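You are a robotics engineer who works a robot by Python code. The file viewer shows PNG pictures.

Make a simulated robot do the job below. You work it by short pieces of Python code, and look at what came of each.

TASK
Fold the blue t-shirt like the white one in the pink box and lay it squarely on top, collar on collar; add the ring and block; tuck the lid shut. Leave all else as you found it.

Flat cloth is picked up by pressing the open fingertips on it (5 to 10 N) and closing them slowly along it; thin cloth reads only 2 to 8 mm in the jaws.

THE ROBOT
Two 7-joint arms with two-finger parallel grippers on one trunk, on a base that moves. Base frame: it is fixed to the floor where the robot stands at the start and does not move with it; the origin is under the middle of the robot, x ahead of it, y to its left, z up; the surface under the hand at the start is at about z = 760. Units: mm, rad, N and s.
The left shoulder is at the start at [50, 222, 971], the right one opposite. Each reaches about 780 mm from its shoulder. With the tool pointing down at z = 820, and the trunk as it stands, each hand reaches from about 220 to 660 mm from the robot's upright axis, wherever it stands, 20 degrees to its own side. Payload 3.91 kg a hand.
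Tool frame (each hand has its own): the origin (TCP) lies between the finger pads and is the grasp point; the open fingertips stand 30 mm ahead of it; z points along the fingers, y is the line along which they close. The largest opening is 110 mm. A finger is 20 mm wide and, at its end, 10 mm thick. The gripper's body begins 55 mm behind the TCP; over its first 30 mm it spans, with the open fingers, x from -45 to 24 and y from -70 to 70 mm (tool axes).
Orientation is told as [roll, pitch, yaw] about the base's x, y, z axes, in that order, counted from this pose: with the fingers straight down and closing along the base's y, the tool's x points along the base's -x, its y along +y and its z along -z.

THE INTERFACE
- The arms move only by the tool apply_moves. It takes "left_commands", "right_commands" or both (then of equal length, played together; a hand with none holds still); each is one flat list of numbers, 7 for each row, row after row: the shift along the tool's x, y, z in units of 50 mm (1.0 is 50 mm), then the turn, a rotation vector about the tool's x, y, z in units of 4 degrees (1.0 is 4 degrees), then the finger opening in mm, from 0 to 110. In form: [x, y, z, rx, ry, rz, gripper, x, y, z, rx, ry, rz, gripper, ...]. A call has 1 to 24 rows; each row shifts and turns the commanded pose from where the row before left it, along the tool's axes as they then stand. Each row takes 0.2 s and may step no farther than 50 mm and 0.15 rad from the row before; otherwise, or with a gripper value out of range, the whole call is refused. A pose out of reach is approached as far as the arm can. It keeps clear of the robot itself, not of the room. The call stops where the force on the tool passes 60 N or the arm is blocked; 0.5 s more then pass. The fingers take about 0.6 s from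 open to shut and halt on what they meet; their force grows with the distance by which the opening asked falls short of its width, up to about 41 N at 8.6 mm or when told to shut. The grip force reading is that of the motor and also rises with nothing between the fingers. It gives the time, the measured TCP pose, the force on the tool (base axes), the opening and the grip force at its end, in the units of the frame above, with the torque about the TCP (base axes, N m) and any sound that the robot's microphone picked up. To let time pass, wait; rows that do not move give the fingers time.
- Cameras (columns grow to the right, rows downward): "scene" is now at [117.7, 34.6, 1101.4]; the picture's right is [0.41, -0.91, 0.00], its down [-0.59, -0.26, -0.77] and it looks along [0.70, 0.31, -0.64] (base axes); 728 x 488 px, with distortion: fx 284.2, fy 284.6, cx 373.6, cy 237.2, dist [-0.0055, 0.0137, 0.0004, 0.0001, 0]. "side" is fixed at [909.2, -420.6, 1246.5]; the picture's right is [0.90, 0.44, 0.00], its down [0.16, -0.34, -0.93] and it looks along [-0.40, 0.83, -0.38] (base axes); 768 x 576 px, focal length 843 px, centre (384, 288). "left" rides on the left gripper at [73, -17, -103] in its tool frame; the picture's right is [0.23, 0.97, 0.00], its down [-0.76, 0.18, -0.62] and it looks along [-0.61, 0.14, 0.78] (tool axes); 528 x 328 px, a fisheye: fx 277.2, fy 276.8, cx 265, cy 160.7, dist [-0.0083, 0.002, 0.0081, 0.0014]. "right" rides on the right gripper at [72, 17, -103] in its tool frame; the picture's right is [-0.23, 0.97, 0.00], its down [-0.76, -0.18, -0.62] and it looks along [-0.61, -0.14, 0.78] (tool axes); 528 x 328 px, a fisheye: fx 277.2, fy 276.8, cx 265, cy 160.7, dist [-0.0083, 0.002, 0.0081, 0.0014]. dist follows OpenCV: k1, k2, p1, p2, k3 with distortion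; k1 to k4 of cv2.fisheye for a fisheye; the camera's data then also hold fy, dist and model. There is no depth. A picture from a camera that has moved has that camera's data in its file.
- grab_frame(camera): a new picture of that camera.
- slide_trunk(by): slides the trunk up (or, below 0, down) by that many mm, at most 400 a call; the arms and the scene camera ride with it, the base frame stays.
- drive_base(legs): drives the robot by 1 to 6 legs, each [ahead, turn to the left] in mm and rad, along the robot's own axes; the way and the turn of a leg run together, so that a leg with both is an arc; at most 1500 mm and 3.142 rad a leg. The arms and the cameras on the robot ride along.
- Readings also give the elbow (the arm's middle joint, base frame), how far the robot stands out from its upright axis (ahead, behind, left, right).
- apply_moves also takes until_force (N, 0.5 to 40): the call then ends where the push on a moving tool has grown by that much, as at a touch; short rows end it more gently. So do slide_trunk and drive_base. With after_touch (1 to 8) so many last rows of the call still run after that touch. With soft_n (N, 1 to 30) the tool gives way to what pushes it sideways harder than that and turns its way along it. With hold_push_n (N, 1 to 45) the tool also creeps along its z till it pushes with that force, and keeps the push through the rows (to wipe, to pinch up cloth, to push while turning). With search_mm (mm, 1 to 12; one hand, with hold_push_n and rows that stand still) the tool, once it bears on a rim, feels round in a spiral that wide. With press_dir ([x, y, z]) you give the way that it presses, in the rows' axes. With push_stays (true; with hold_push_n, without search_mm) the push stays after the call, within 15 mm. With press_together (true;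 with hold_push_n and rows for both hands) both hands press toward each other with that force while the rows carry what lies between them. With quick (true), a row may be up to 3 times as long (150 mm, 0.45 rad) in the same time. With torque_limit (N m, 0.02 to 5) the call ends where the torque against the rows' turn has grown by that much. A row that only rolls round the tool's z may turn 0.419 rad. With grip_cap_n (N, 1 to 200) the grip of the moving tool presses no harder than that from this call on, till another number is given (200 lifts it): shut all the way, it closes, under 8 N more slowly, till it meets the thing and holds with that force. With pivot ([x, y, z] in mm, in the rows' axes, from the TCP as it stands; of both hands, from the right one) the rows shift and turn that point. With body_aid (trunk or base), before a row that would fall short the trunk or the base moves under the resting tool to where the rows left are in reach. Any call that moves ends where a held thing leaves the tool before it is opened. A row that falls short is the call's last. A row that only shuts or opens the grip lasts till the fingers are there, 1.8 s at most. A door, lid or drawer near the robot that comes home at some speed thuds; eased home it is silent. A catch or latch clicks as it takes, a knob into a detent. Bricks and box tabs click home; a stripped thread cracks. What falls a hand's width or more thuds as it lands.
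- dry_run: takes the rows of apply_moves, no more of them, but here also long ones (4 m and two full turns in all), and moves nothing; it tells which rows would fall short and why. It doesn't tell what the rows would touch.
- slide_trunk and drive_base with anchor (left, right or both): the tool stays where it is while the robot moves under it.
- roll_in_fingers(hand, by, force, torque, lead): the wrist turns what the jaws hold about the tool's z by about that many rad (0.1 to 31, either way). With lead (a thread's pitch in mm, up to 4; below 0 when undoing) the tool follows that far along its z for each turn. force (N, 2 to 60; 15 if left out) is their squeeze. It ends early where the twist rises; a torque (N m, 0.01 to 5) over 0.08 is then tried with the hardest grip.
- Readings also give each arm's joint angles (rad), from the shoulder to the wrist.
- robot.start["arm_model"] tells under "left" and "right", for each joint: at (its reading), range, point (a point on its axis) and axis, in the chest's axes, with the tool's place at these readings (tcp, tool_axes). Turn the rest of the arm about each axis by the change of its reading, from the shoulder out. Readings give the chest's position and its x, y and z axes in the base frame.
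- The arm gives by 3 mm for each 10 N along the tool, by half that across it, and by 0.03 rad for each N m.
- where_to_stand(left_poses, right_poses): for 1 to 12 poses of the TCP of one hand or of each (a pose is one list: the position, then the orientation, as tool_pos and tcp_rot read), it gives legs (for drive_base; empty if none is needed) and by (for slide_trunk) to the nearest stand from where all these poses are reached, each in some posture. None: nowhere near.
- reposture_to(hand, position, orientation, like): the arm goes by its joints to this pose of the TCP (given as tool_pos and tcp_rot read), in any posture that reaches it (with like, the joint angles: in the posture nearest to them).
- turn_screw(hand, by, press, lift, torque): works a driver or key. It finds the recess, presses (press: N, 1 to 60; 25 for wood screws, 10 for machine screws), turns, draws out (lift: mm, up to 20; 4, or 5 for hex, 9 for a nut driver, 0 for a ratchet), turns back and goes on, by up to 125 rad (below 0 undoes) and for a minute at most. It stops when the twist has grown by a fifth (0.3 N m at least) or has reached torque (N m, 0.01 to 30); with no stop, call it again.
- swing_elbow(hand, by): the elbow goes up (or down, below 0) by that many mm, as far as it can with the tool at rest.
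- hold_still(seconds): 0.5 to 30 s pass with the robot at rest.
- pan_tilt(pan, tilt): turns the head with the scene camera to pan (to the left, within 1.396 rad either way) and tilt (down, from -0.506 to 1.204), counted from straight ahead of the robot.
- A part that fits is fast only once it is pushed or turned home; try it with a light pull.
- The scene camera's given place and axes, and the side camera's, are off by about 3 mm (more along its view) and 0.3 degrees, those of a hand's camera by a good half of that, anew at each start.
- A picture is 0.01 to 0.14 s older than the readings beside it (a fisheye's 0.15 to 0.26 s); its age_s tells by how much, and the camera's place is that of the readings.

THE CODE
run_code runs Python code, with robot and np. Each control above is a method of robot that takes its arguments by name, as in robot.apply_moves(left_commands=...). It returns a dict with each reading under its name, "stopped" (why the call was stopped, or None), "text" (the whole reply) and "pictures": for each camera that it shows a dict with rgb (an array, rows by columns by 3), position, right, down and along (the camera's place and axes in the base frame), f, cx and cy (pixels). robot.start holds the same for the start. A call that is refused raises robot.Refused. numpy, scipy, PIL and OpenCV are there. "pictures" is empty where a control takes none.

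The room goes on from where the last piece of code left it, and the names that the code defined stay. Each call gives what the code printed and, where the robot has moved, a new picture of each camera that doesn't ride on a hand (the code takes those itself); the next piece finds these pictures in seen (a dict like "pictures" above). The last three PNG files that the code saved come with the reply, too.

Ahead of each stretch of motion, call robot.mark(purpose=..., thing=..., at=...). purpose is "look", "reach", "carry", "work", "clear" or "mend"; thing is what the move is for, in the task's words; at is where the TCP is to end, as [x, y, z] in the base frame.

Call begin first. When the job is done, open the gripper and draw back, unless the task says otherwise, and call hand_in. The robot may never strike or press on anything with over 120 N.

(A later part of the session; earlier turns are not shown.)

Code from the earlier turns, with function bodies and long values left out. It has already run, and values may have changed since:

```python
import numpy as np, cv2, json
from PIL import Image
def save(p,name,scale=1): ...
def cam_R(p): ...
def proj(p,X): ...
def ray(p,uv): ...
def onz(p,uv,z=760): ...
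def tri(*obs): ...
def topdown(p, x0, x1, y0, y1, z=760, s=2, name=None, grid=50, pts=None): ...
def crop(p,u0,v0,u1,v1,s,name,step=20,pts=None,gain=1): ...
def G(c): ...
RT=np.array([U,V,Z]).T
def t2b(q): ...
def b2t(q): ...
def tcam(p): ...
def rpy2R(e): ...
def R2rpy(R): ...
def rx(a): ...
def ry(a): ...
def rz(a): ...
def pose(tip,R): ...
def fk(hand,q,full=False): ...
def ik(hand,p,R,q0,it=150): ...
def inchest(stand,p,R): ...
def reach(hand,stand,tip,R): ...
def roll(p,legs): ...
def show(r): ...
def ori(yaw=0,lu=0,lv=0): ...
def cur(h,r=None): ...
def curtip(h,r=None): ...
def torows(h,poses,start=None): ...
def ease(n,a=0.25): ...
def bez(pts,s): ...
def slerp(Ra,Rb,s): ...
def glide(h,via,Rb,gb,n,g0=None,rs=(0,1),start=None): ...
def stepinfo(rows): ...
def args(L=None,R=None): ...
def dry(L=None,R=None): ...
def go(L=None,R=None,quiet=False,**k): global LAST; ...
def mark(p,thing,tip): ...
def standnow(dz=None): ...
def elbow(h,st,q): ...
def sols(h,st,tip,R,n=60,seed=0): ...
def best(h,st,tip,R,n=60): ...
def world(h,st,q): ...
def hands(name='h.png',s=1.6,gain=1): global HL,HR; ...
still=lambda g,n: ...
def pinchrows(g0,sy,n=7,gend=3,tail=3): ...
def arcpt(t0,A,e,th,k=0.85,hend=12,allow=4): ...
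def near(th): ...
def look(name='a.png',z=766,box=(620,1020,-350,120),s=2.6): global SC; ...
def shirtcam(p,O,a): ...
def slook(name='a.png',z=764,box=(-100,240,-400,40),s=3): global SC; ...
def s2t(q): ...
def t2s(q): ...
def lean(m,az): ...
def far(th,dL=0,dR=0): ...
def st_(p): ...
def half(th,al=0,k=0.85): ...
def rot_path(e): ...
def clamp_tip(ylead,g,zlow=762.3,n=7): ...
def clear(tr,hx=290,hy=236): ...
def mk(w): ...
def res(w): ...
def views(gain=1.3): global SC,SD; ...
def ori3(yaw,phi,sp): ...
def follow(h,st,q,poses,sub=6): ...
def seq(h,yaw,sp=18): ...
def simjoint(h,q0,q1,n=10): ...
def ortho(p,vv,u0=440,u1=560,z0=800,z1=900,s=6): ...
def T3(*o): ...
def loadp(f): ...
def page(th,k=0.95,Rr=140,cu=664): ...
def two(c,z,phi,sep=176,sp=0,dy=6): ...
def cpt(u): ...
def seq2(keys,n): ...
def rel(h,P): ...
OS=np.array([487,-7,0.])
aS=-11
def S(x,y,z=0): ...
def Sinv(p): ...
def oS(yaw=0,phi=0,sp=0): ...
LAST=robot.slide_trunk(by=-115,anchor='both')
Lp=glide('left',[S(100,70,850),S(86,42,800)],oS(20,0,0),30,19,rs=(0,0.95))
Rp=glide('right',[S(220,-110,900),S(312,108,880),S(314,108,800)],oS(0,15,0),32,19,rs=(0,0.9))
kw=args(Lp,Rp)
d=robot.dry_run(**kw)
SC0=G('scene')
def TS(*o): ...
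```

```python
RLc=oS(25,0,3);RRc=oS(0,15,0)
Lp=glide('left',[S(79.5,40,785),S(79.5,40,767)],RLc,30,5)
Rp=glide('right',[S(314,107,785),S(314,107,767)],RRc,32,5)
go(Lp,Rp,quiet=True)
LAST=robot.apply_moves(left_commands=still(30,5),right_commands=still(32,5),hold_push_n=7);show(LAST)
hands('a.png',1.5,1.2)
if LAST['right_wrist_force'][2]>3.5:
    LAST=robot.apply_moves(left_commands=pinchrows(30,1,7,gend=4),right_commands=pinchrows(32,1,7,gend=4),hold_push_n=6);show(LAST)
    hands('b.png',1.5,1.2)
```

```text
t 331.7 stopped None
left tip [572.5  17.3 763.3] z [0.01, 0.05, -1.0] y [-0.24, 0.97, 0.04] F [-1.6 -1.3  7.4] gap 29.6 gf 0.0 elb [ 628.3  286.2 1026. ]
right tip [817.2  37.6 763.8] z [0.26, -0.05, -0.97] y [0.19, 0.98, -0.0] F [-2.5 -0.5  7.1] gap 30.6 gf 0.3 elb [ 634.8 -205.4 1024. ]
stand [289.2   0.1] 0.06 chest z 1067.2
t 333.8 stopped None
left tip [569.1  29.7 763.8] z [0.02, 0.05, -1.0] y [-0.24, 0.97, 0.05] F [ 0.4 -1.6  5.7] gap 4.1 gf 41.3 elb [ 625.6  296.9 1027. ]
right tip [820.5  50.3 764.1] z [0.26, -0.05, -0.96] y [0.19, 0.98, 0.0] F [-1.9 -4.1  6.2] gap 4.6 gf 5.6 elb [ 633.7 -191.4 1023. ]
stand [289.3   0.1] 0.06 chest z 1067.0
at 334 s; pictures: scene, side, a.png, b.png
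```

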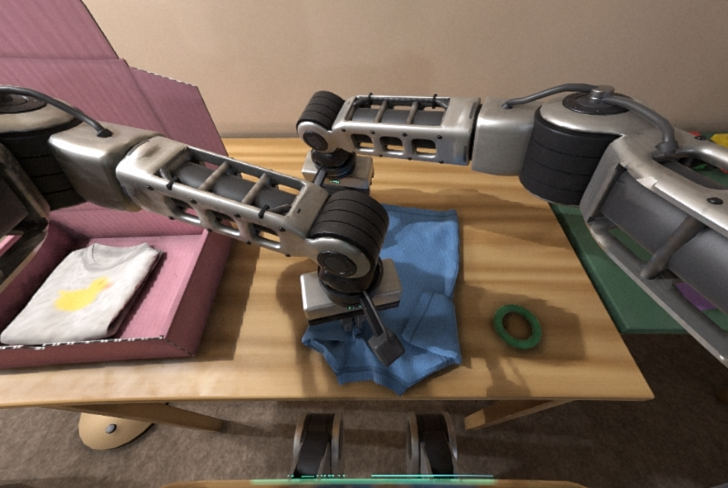

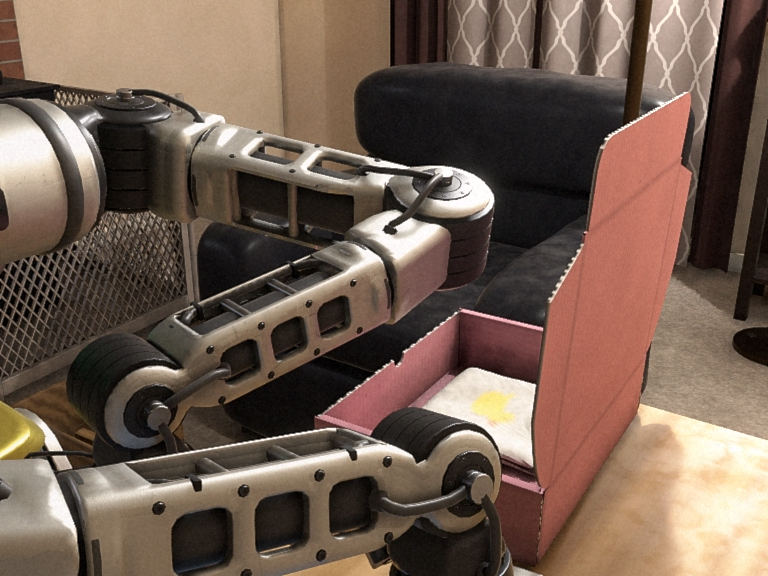

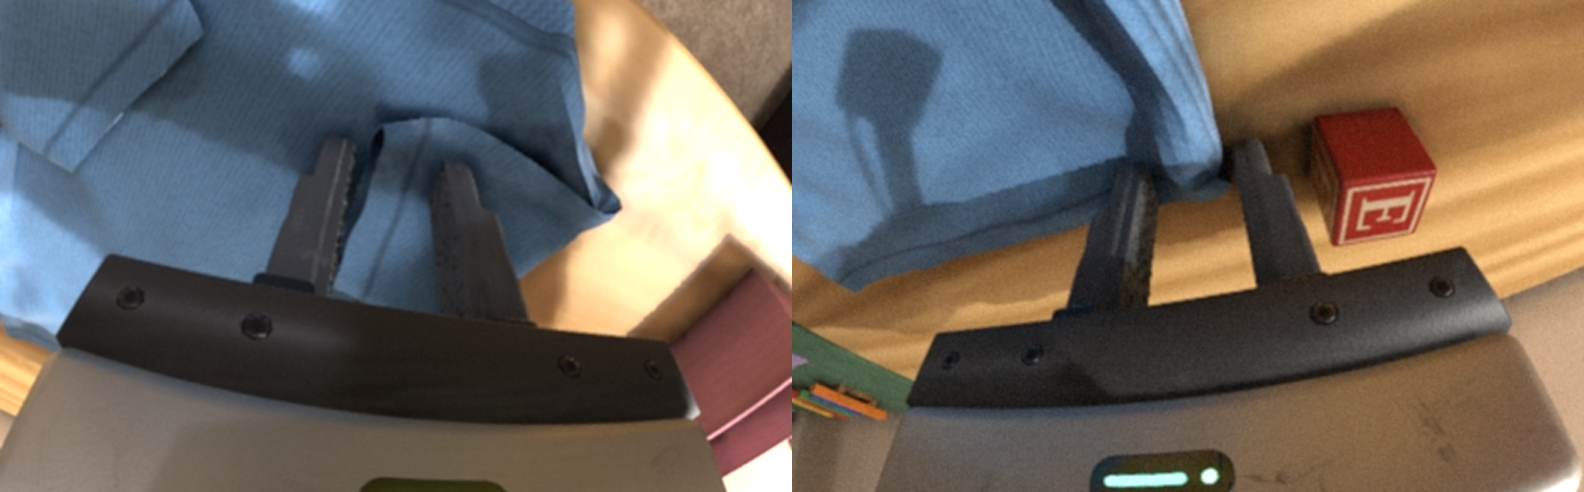

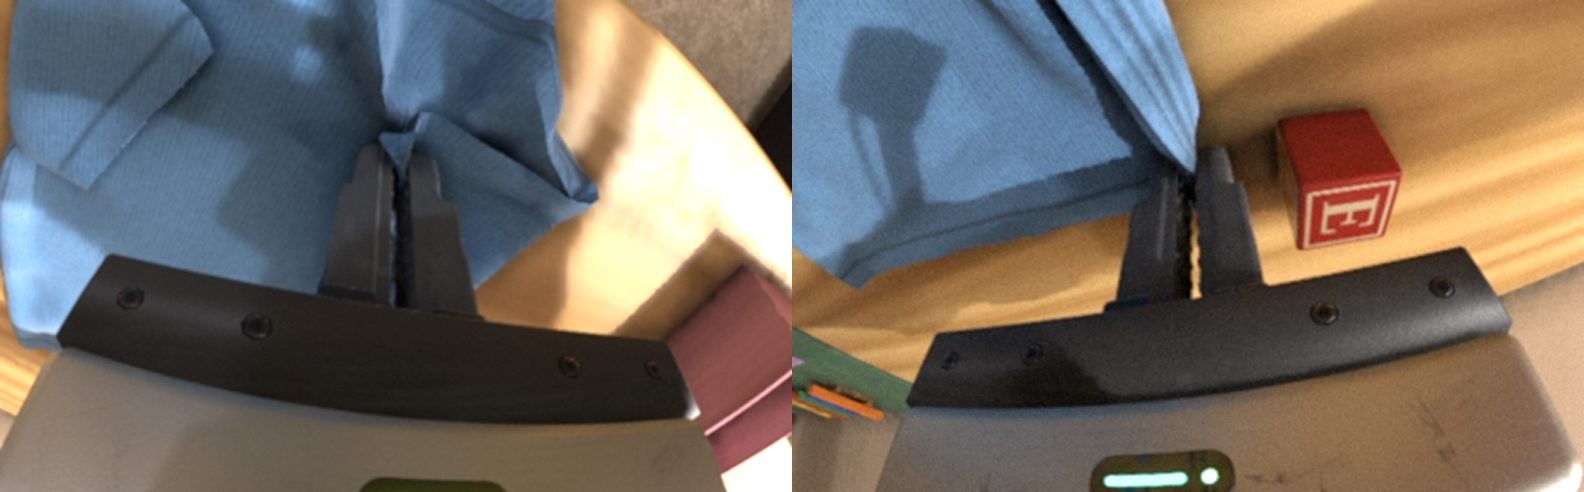

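```python
mark('mend','blue t-shirt',curtip('left'))
rows=[]
for i in range(1,7): rows+=[0,-(30-4)/2/6/50,0,0,0,0,4+26*i/6]
LAST=robot.apply_moves(left_commands=rows,hold_push_n=5);show(LAST)
tL=curtip('left');R_=cur('left')[1]
go([((tL[0],tL[1],768.5),R_,30)],None,quiet=True)
hands('a.png',1.5,1.2)
crop(HL,140,0,400,200,4.2,'b.png',gain=1.4)
```

```text
t 335.3 stopped None
left tip [572.4  18.  763.4] z [0.01, 0.06, -1.0] y [-0.24, 0.97, 0.05] F [-1.4  3.1  6. ] gap 30.1 gf 0.0 elb [ 628.3  286.2 1025. ]
right tip [820.6  50.5 764.1] z [0.26, -0.05, -0.96] y [0.19, 0.98, 0.0] F [-1.9 -4.   5.9] gap 4.6 gf 6.1 elb [ 633.7 -191.4 1023. ]
stand [289.2   0.1] 0.06 chest z 1067.0
at 337 s; pictures: scene, side, a.png, b.png
```

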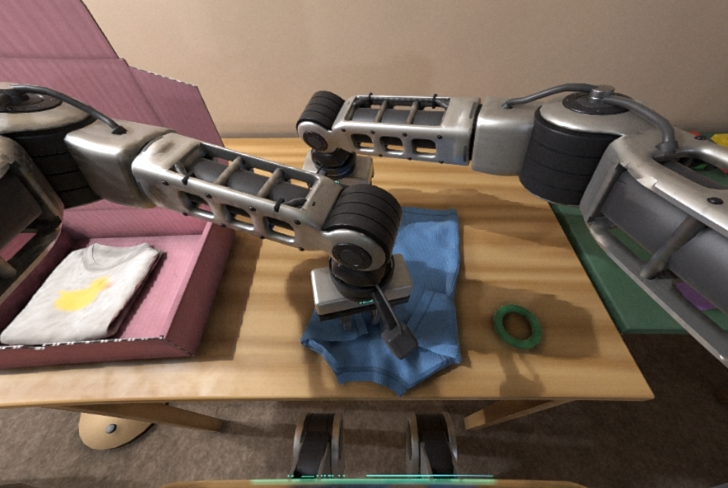

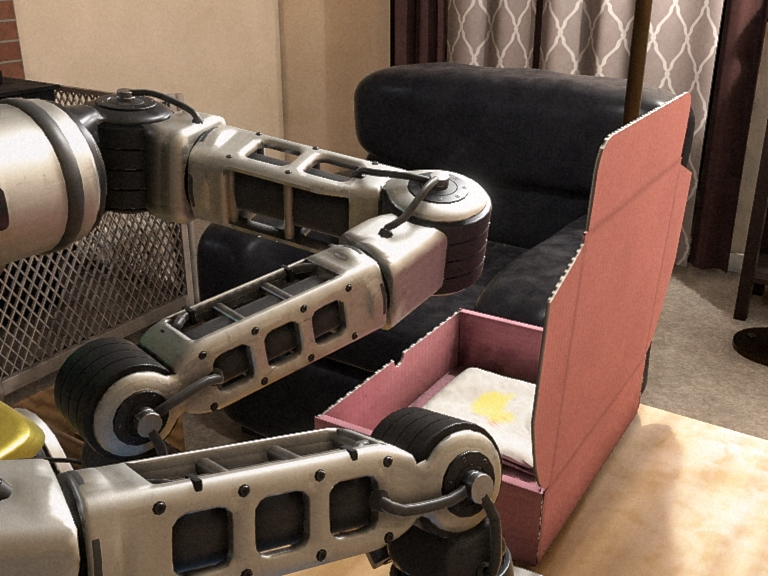

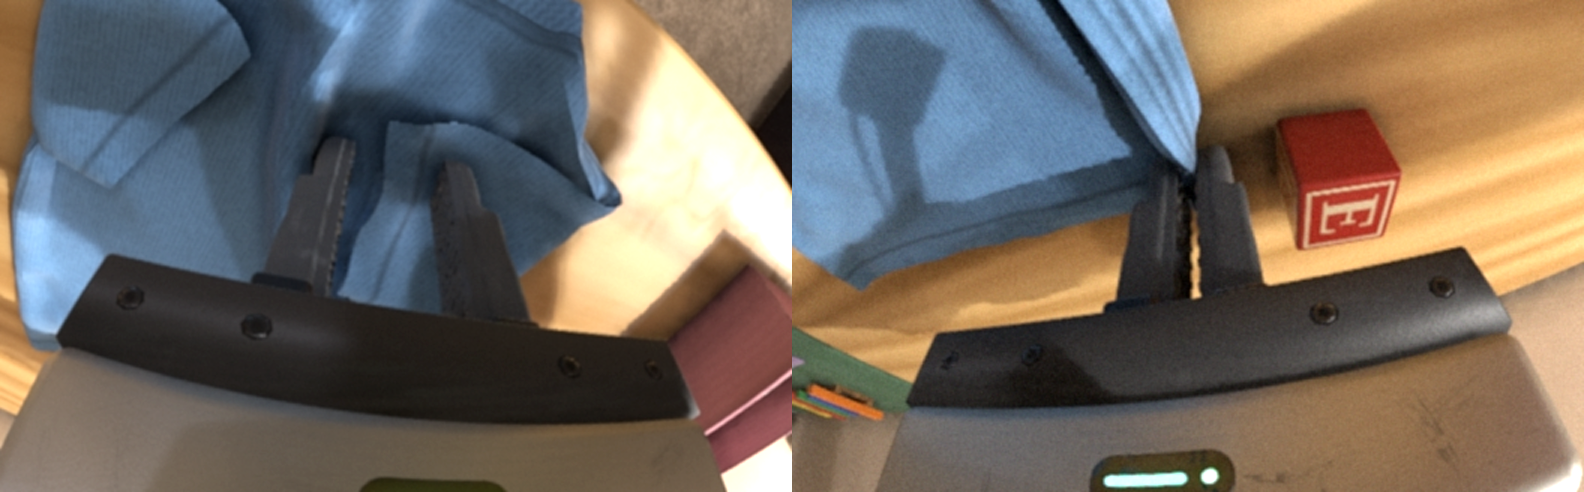

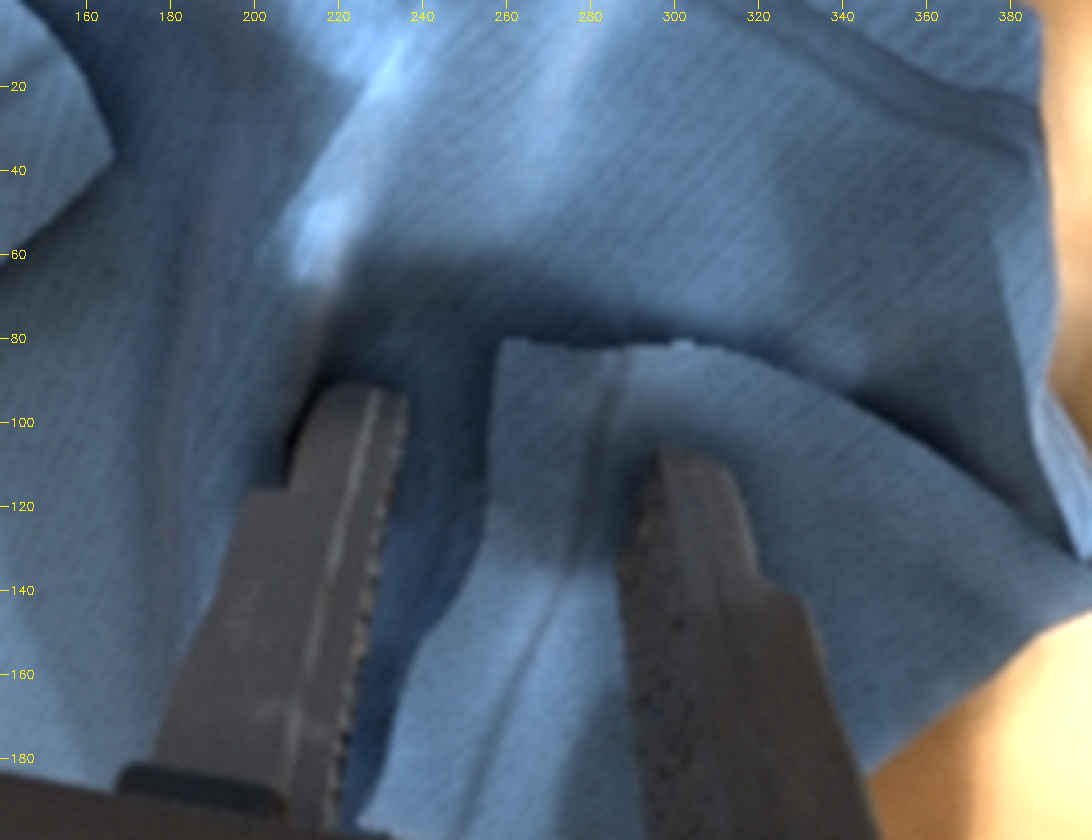

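```python
LAST=robot.apply_moves(left_commands=pinchrows(30,1,6,gend=3,tail=2));show(LAST)
t0L,t0R=curtip('left'),curtip('right');print(Sinv(t0L),Sinv(t0R))
mark('work','blue t-shirt',S(104,-25,776))
RL0,RR0=cur('left')[1],cur('right')[1]
Lp=glide('left',[t0L+[0,0,35],S(88,25,812)],oS(12,0,3),0,6,g0=0)
Rp=glide('right',[t0R+[0,0,25],S(313,98,795)],oS(0,13,6),0,6,g0=0)
go(Lp,Rp);hands('a.png',1.5,1.2);SC=G('scene');crop(SC,280,180,500,410,4.6,'b.png',gain=1.4,step=20)
```

```text
t 338.2 stopped None
left tip [569.7  31.  767.5] z [0.01, 0.05, -1.0] y [-0.24, 0.97, 0.05] F [-1.1 -0.1  0.3] gap 2.6 gf 41.0 elb [ 625.3  298.9 1028. ]
right tip [820.6  50.4 764.1] z [0.26, -0.05, -0.96] y [0.19, 0.98, 0.0] F [-1.9 -3.7  6.1] gap 4.6 gf 5.8 elb [ 633.7 -191.4 1023. ]
stand [289.2   0.1] 0.06 chest z 1067.0
[ 73.9  53.1 767.5] [316.5 120.  764.1]
t 340.0 stopped None
left tip [578.5   0.4 811.7] z [0.01, 0.05, -1.0] y [-0.02, 1.0, 0.05] F [-1.2  0.2  0.5] gap 2.6 gf 41.1 elb [ 633.5  271.8 1052. ]
right tip [812.6  30.  792.3] z [0.24, 0.06, -0.97] y [0.17, 0.98, 0.1] F [-1.7 -1.8  1.5] gap 4.6 gf 5.7 elb [ 636.4 -242.6 1031. ]
stand [289.3   0.1] 0.06 chest z 1067.0
at 340 s; pictures: scene, side, a.png, b.png
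```

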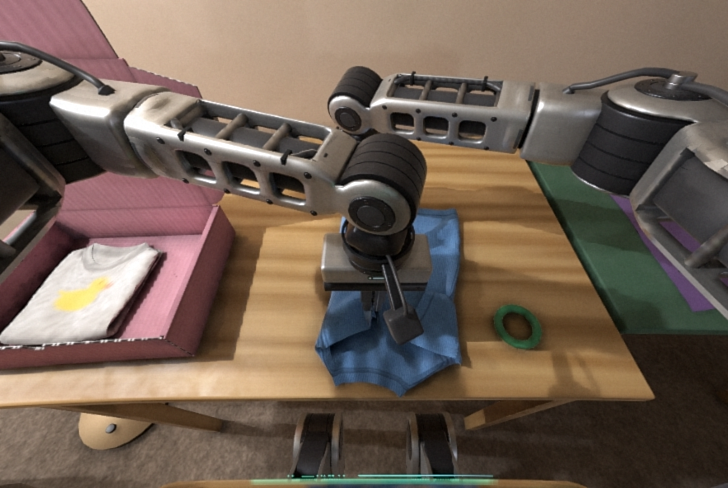

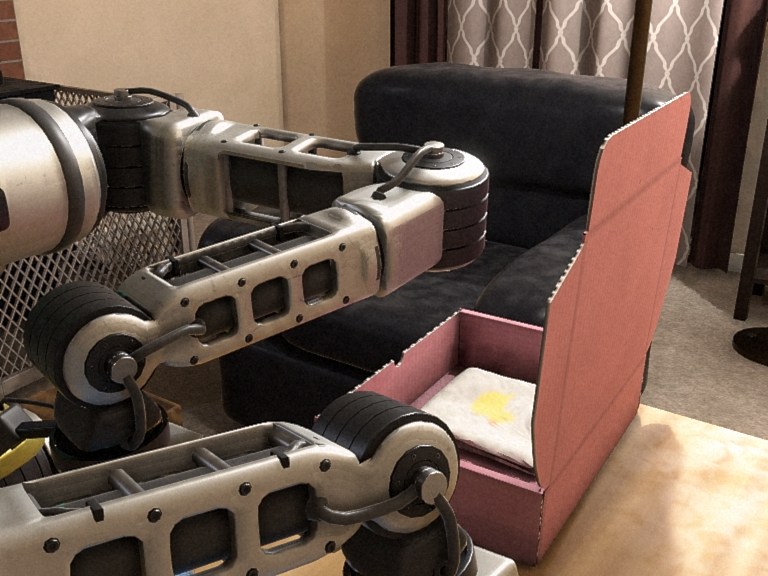

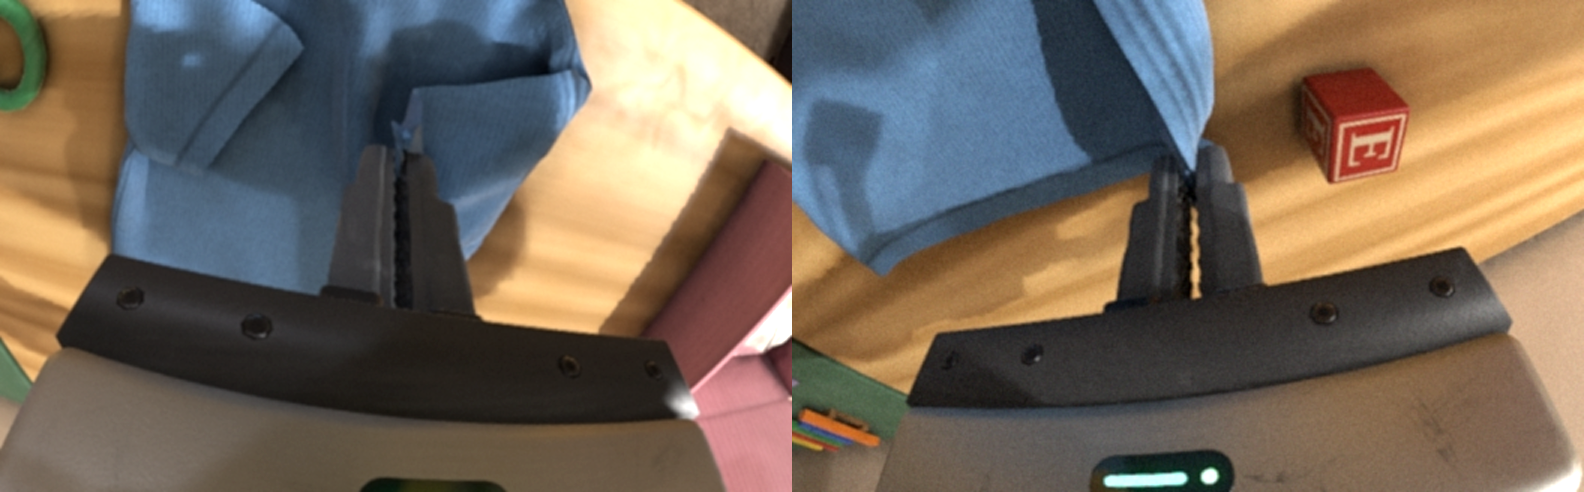

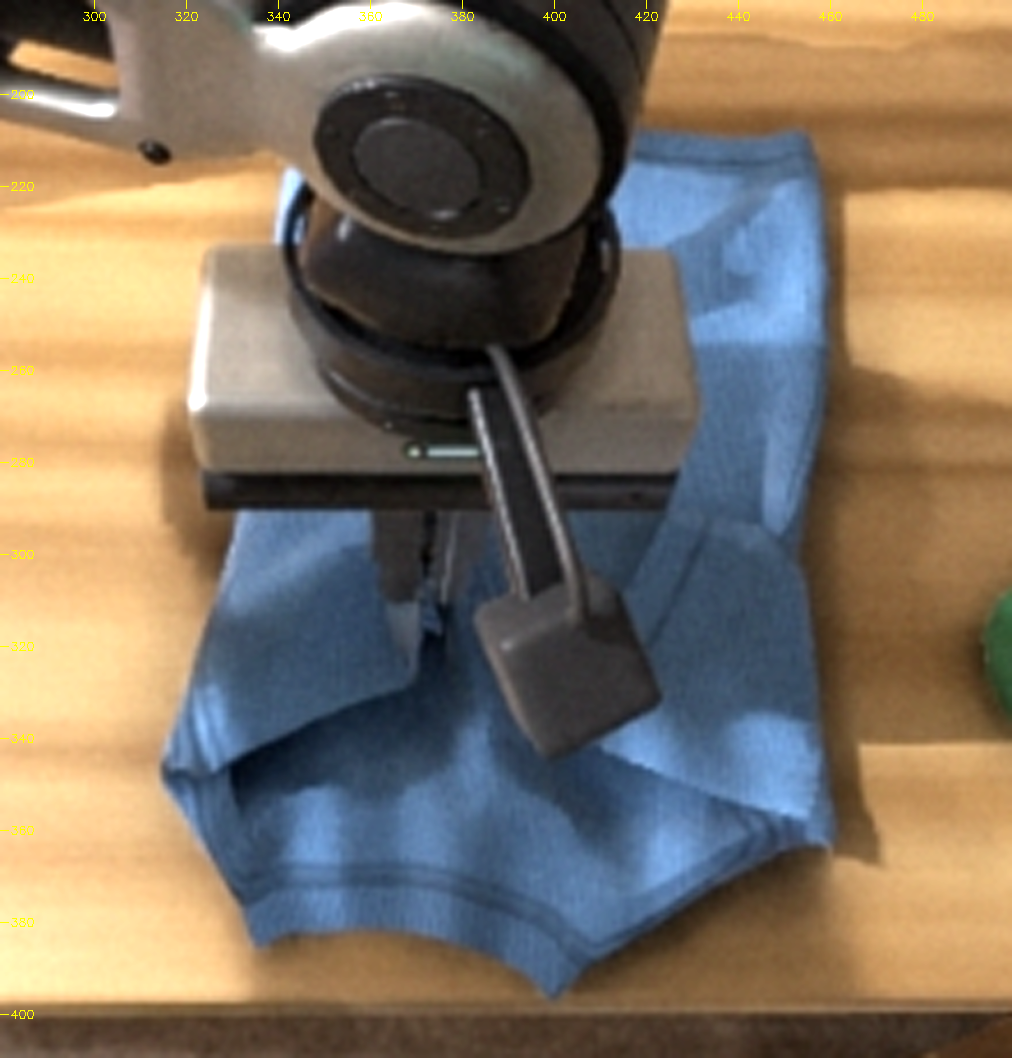

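```python
P=[Sinv(p) for p in onz(tcam(SC),[(336,385),(400,395),(455,208),(459,363),(315,347),(458,255)],765)];print(P)
crop(HR,0,0,400,200,3,'a.png',gain=1.2)
print([Sinv(p) for p in onz(tcam(HR),[(60,183),(150,135),(235,105),(280,60),(262,0)],766)])
```

```text
[array([-10.1,  52.1, 765. ]), array([ -5.6, -32.5, 765. ]), array([349.6, -97.5, 765. ]), array([  48.7, -107.3,  765. ]), array([ 31.6,  94.9, 765. ]), array([ 232.8, -104.5,  765. ])]
[array([341.9, -96.1, 766. ]), array([324.4,  16.7, 766. ]), array([320.9,  80.9, 766. ]), array([296.7, 115.1, 766. ]), array([257.5, 112.7, 766. ])]
at 340 s; pictures: a.png
```

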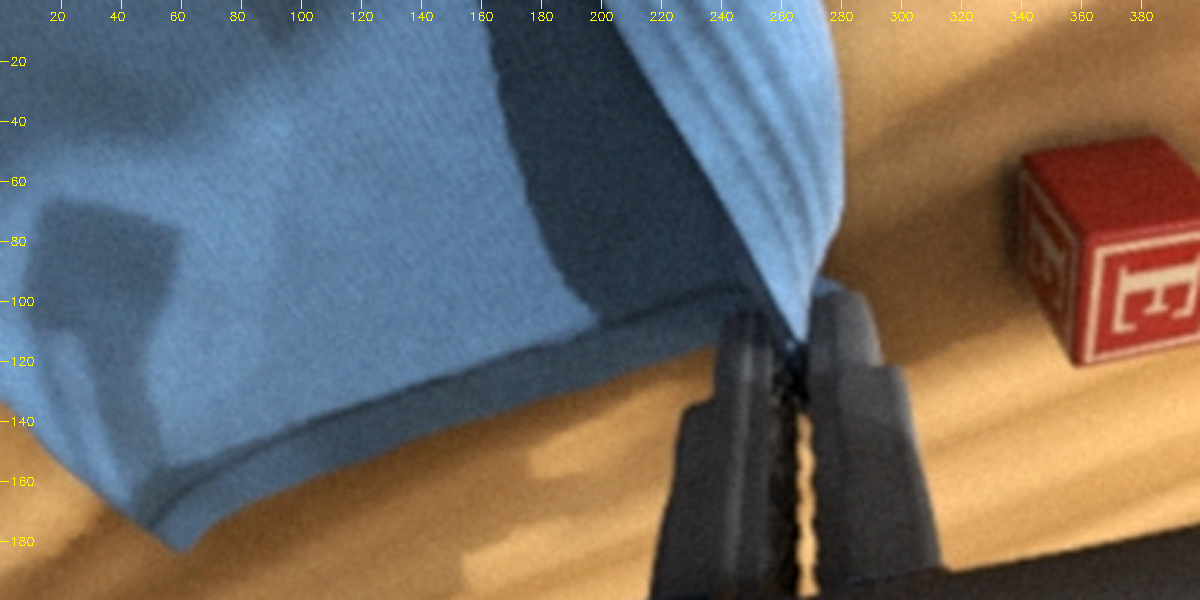

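```python
La=glide('left',[S(91,5,805),S(92,-3,777)],oS(-3,0,22),0,6,g0=0)
Ra=glide('right',[S(314,72,798),S(314,60,779)],oS(0,8,28),0,6,g0=0)
Lb=glide('left',[S(93,-20,777),S(94,-36,781)],oS(-3,0,16),26,6,g0=5,start=st_(La[-1]))
Rb=glide('right',[S(315,42,777),S(316,22,779)],oS(0,8,20),26,6,g0=6,start=st_(Ra[-1]))
Lc=glide('left',[S(95,-48,800),S(92,-50,835)],oS(-10,0,0),30,6,g0=26,start=st_(Lb[-1]))
Rc=glide('right',[S(317,10,800),S(322,-30,835)],oS(0,8,5),30,6,g0=26,start=st_(Rb[-1]))
kw=args(La+Lb+Lc,Ra+Rb+Rc);d=robot.dry_run(**kw);print(d['text'],{k:stepinfo(v) for k,v in kw.items()})
if 'every row' in d['text']:
    go(La,Ra,quiet=True);hands('c.png',1.5,1.2)
    go(Lb+Lc,Rb+Rc)
hands('a.png',1.5,1.2);SC=G('scene');crop(SC,280,180,500,410,4.6,'b.png',gain=1.4,step=20)
```

```text
every row is in reach {'left_commands': (np.float64(12.5), np.float64(0.094)), 'right_commands': (np.float64(16.3), np.float64(0.087))}
t 344.6 stopped None
left tip [567.8 -74.  835. ] z [-0.0, -0.0, -1.0] y [0.36, 0.93, -0.0] F [-1.4  1.6  1. ] gap 30.6 gf 0.0 elb [ 638.3  206.8 1056. ]
right tip [798.2 -97.9 834.8] z [0.15, 0.06, -0.99] y [0.17, 0.98, 0.09] F [-0.8 -1.9  0.4] gap 30.4 gf 0.1 elb [ 608.9 -354.9 1051. ]
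stand [289.2   0.1] 0.06 chest z 1067.6
at 345 s; pictures: scene, side, c.png, a.png, b.png
```

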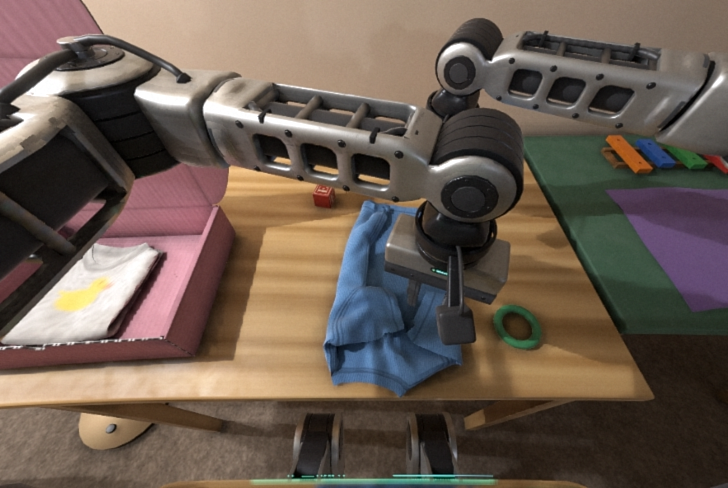

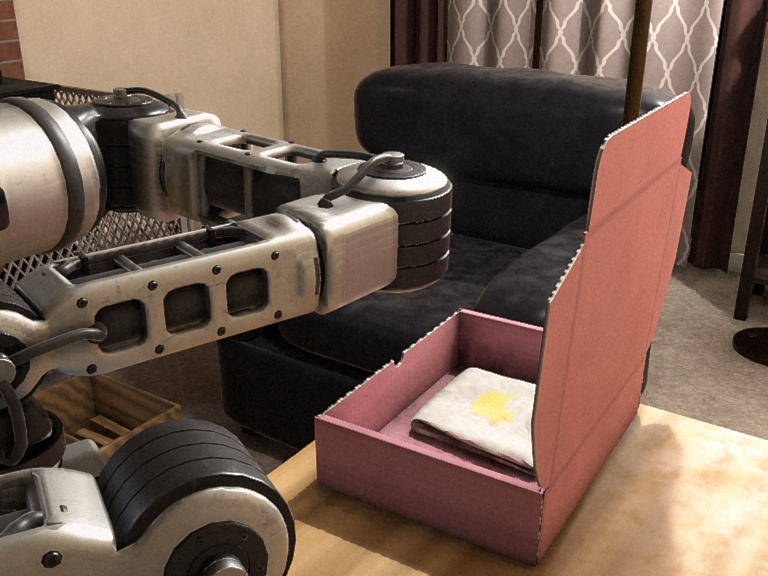

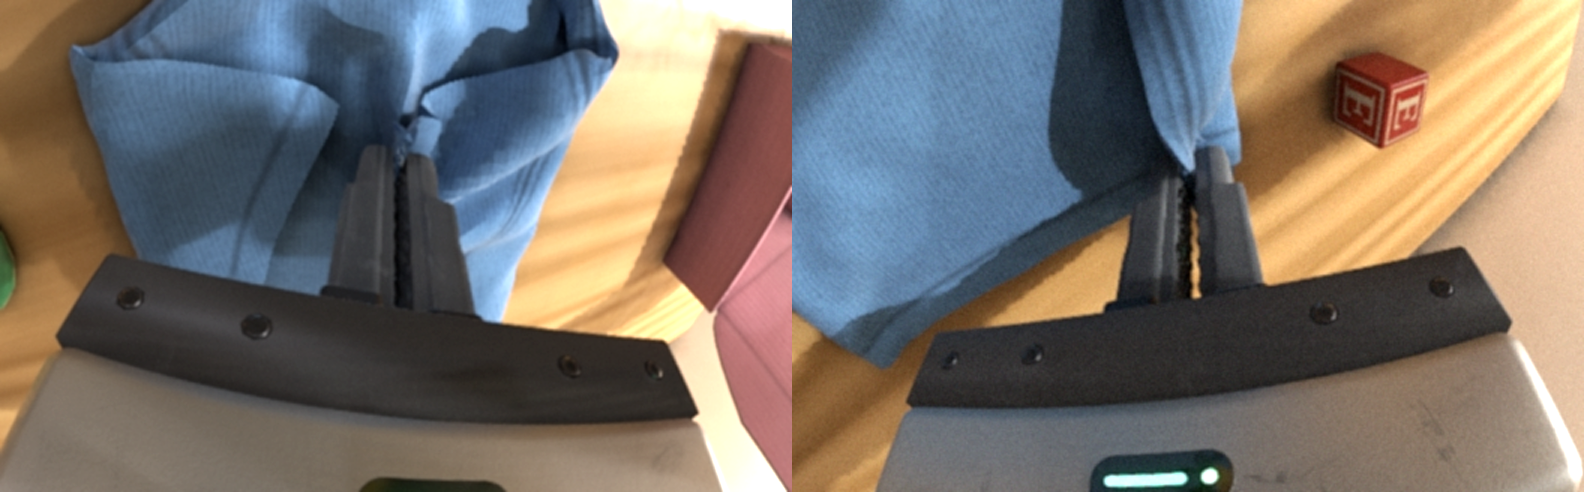

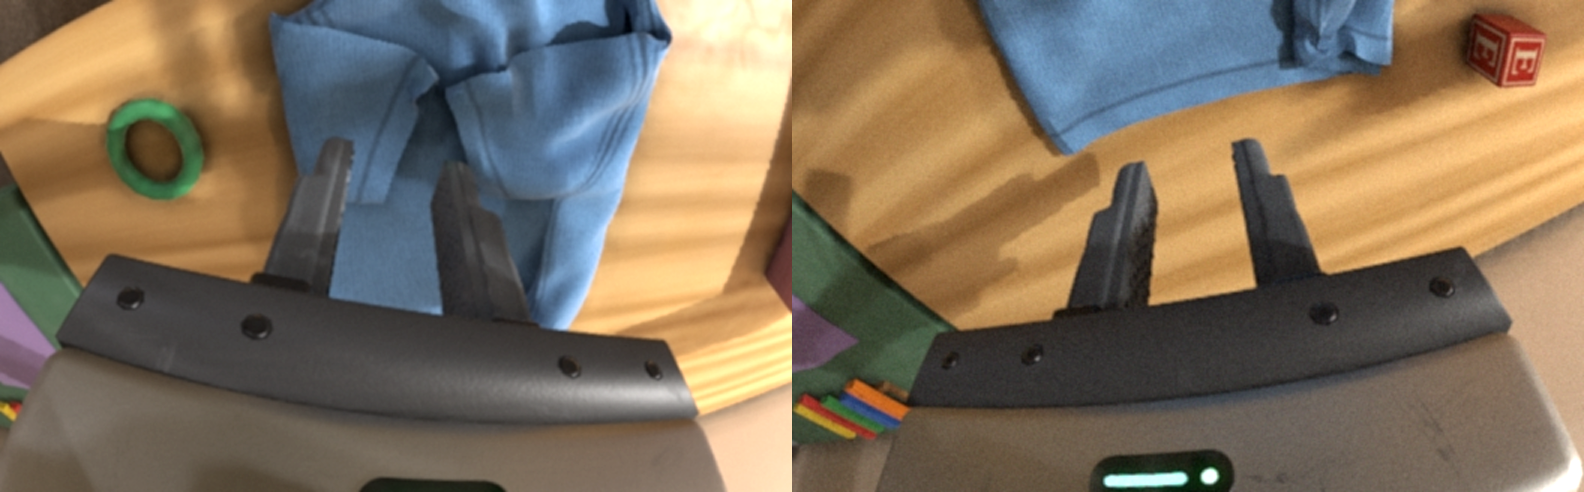

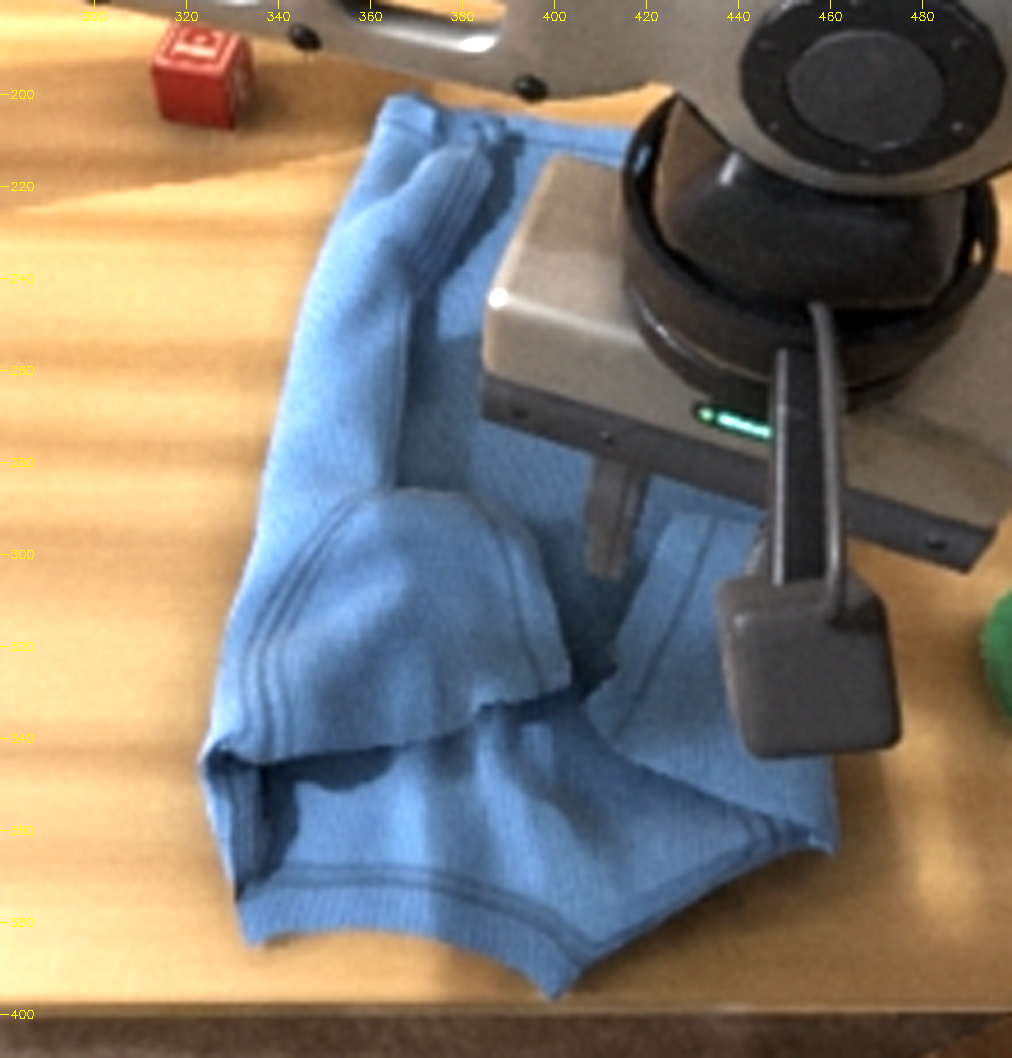

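```python
def scam(p):
    q=dict(tcam(p));M=rz(-aS)
    q['position']=M@(np.array(q['position'])-OS)
    for k in('right','down','along'): q[k]=M@np.array(q[k])
    return q
a=topdown(scam(HL),20,200,-140,100,z=771,s=3.5,grid=20);b=topdown(scam(HR),240,420,-140,100,z=765,s=3.5,grid=20)
Image.fromarray(np.clip(np.vstack([b*1.2,a*1.2]),0,255).astype(np.uint8)).save('a.png')
topdown(scam(SC),-30,370,-150,130,z=767,s=3,grid=20,name='b.png');
```

```text
at 345 s; pictures: a.png, b.png
```

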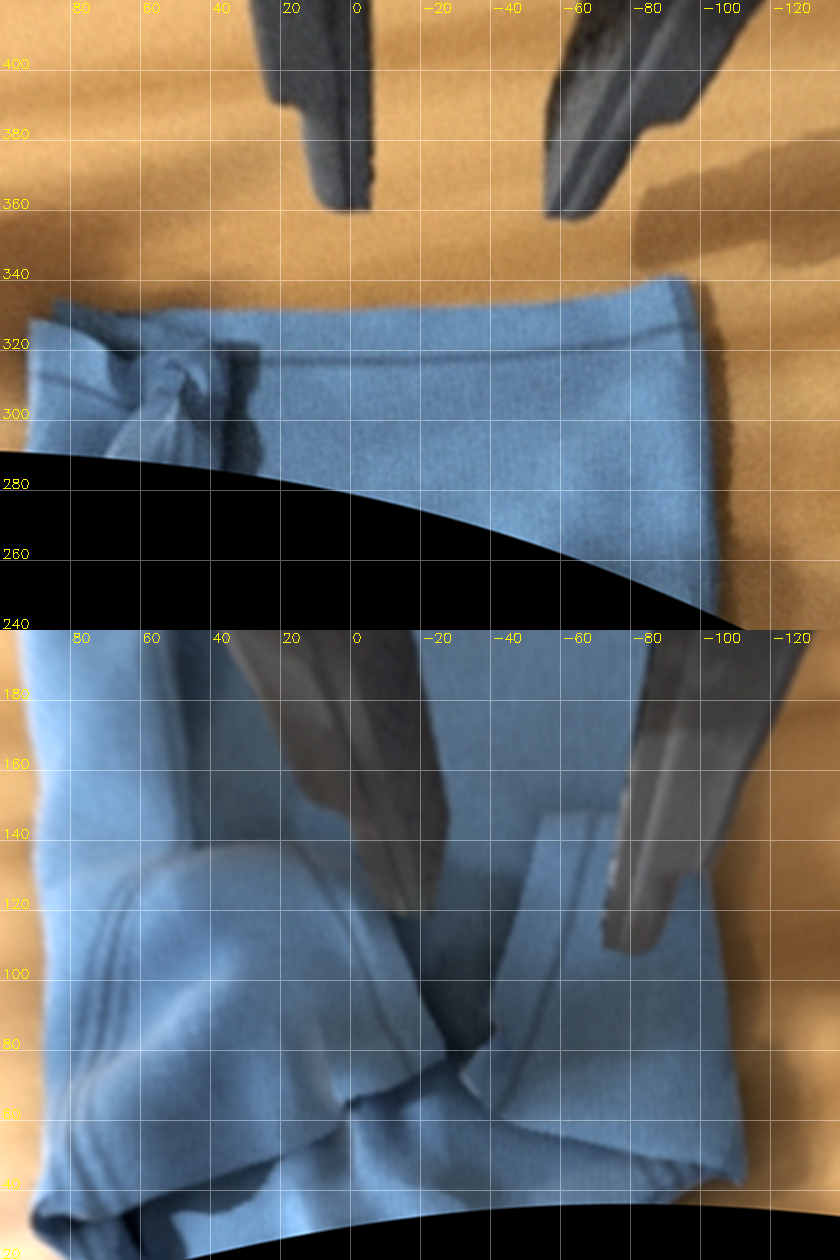

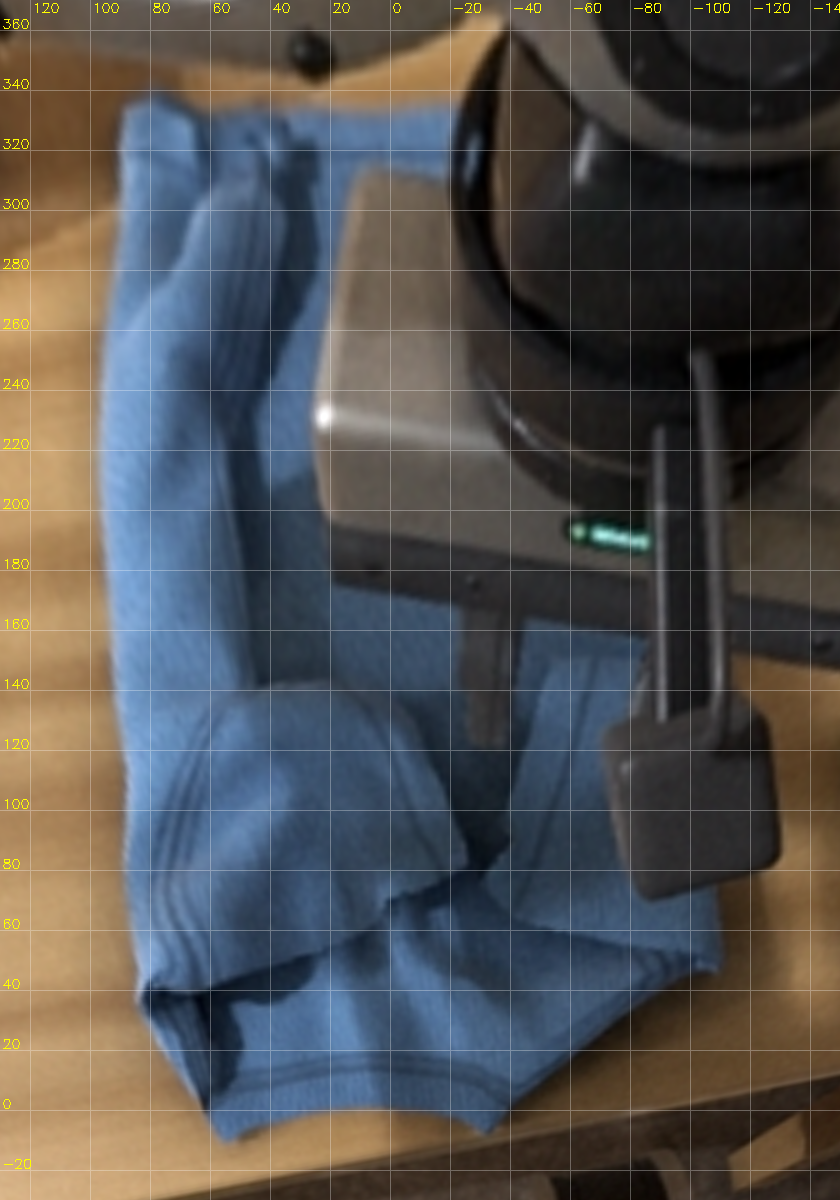

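```python
mark('reach','blue t-shirt',S(101,-52,765))
RLc=oS(-16,0,7);RRc=oS(0,0,0)
Lp=glide('left',[S(101,-52,800),S(101,-52,769)],RLc,29,7)
Rp=glide('right',[S(319,-88,830),S(319,-88,765)],RRc,28,7)
go(Lp,Rp,quiet=True)
LAST=robot.apply_moves(left_commands=still(29,5),right_commands=still(28,5),hold_push_n=7);show(LAST)
hands('a.png',1.5,1.2)
```

```text
t 347.7 stopped None
left tip [575.7 -76.3 766.6] z [0.02, 0.12, -0.99] y [0.45, 0.88, 0.12] F [0.3 0.2 6. ] gap 30.6 gf 0.1 elb [ 632.9  175.6 1028. ]
right tip [ 783.3 -153.8  761.7] z [0.0, 0.0, -1.0] y [0.19, 0.98, 0.0] F [-1.1 -1.5  8.5] gap 27.4 gf 0.1 elb [ 597.3 -371.9 1022. ]
stand [289.2   0.1] 0.06 chest z 1066.2
at 348 s; pictures: scene, side, a.png
```

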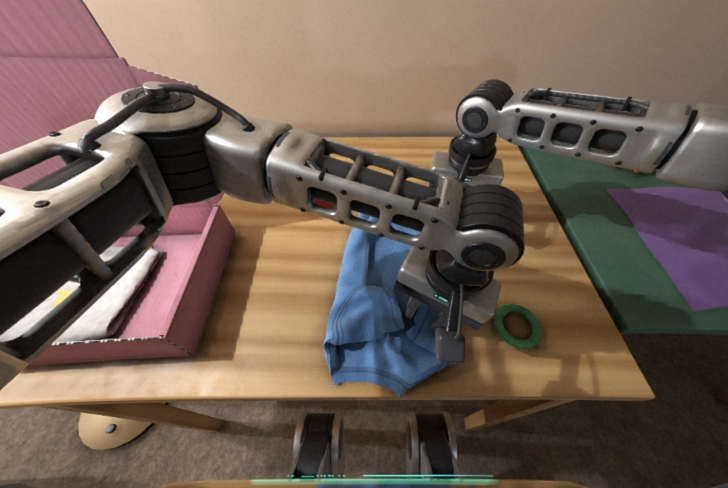

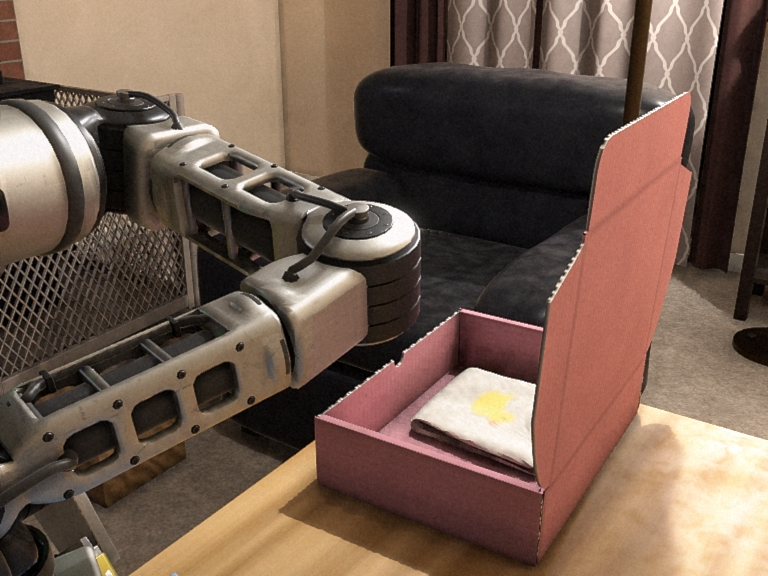

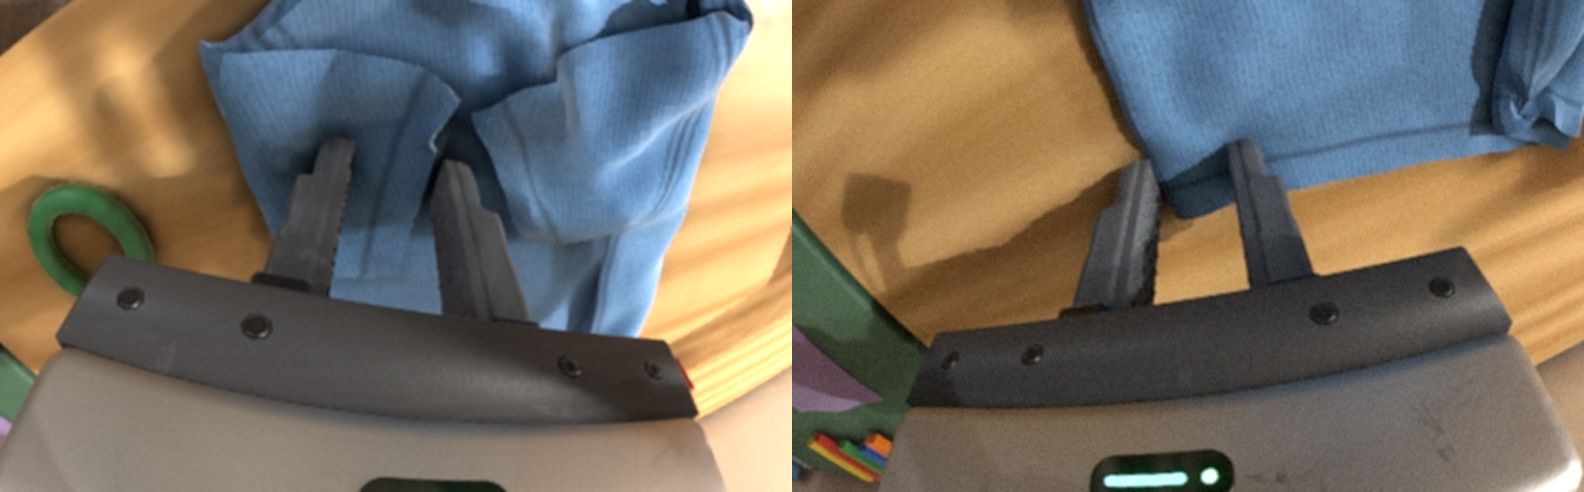

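```python
rl=[]
for i in range(1,8): rl+=[0,-(30-3)/2/7/50,(-0.7/50 if i>3 else 0),0,0,0,30*(1-i/7)]
rr=[]
for i in range(1,8): rr+=[0,-6/7/50,0,0,0,0,28*(1-i/7)+0.01*0]
LAST=robot.apply_moves(left_commands=rl+still(0,2),right_commands=rr+still(0,2));show(LAST)
hands('a.png',1.5,1.2)
t0L,t0R=curtip('left'),curtip('right');print(Sinv(t0L),Sinv(t0R))
if LAST['left_finger_gap']>0.8 and LAST['right_finger_gap']>0.8:
    mark('work','blue t-shirt',S(108,22,782))
    Lp=glide('left',[t0L+[0,0,35],S(104,-38,815)],oS(-8,0,0),0,6,g0=0)
    Rp=glide('right',[t0R+[0,0,28],S(319,-68,798)],oS(0,5,-8),0,6,g0=0)
    go(Lp,Rp);hands('c.png',1.5,1.2);SC=G('scene');crop(SC,280,180,500,410,4.6,'b.png',gain=1.4,step=20)
```

```text
t 349.6 stopped None
left tip [569.8 -87.2 766.2] z [0.03, 0.13, -0.99] y [0.45, 0.88, 0.12] F [-2.4  2.5  2.2] gap 2.7 gf 9.0 elb [ 630.7  163.1 1026. ]
right tip [ 782.1 -158.5  761.9] z [0.0, 0.01, -1.0] y [0.19, 0.98, 0.01] F [-0.5  0.3  8.5] gap 4.2 gf 7.9 elb [ 595.  -376.3 1022. ]
stand [289.3   0.1] 0.06 chest z 1066.0
[ 96.6 -62.9 766.2] [318.6 -92.4 761.9]
t 351.5 stopped None
left tip [582.3 -64.8 814.4] z [0.0, -0.0, -1.0] y [0.33, 0.95, -0.0] F [-0.2 -0.1  1. ] gap 2.7 gf 9.0 elb [ 637.5  218.8 1042. ]
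right tip [ 787.  -136.2  794.3] z [0.05, -0.16, -0.99] y [0.2, 0.97, -0.15] F [-0.2  0.2 -0.3] gap 3.7 gf 6.4 elb [ 615.6 -338.8 1042. ]
stand [289.2   0.1] 0.06 chest z 1066.0
at 352 s; pictures: scene, side, a.png, c.png, b.png
```

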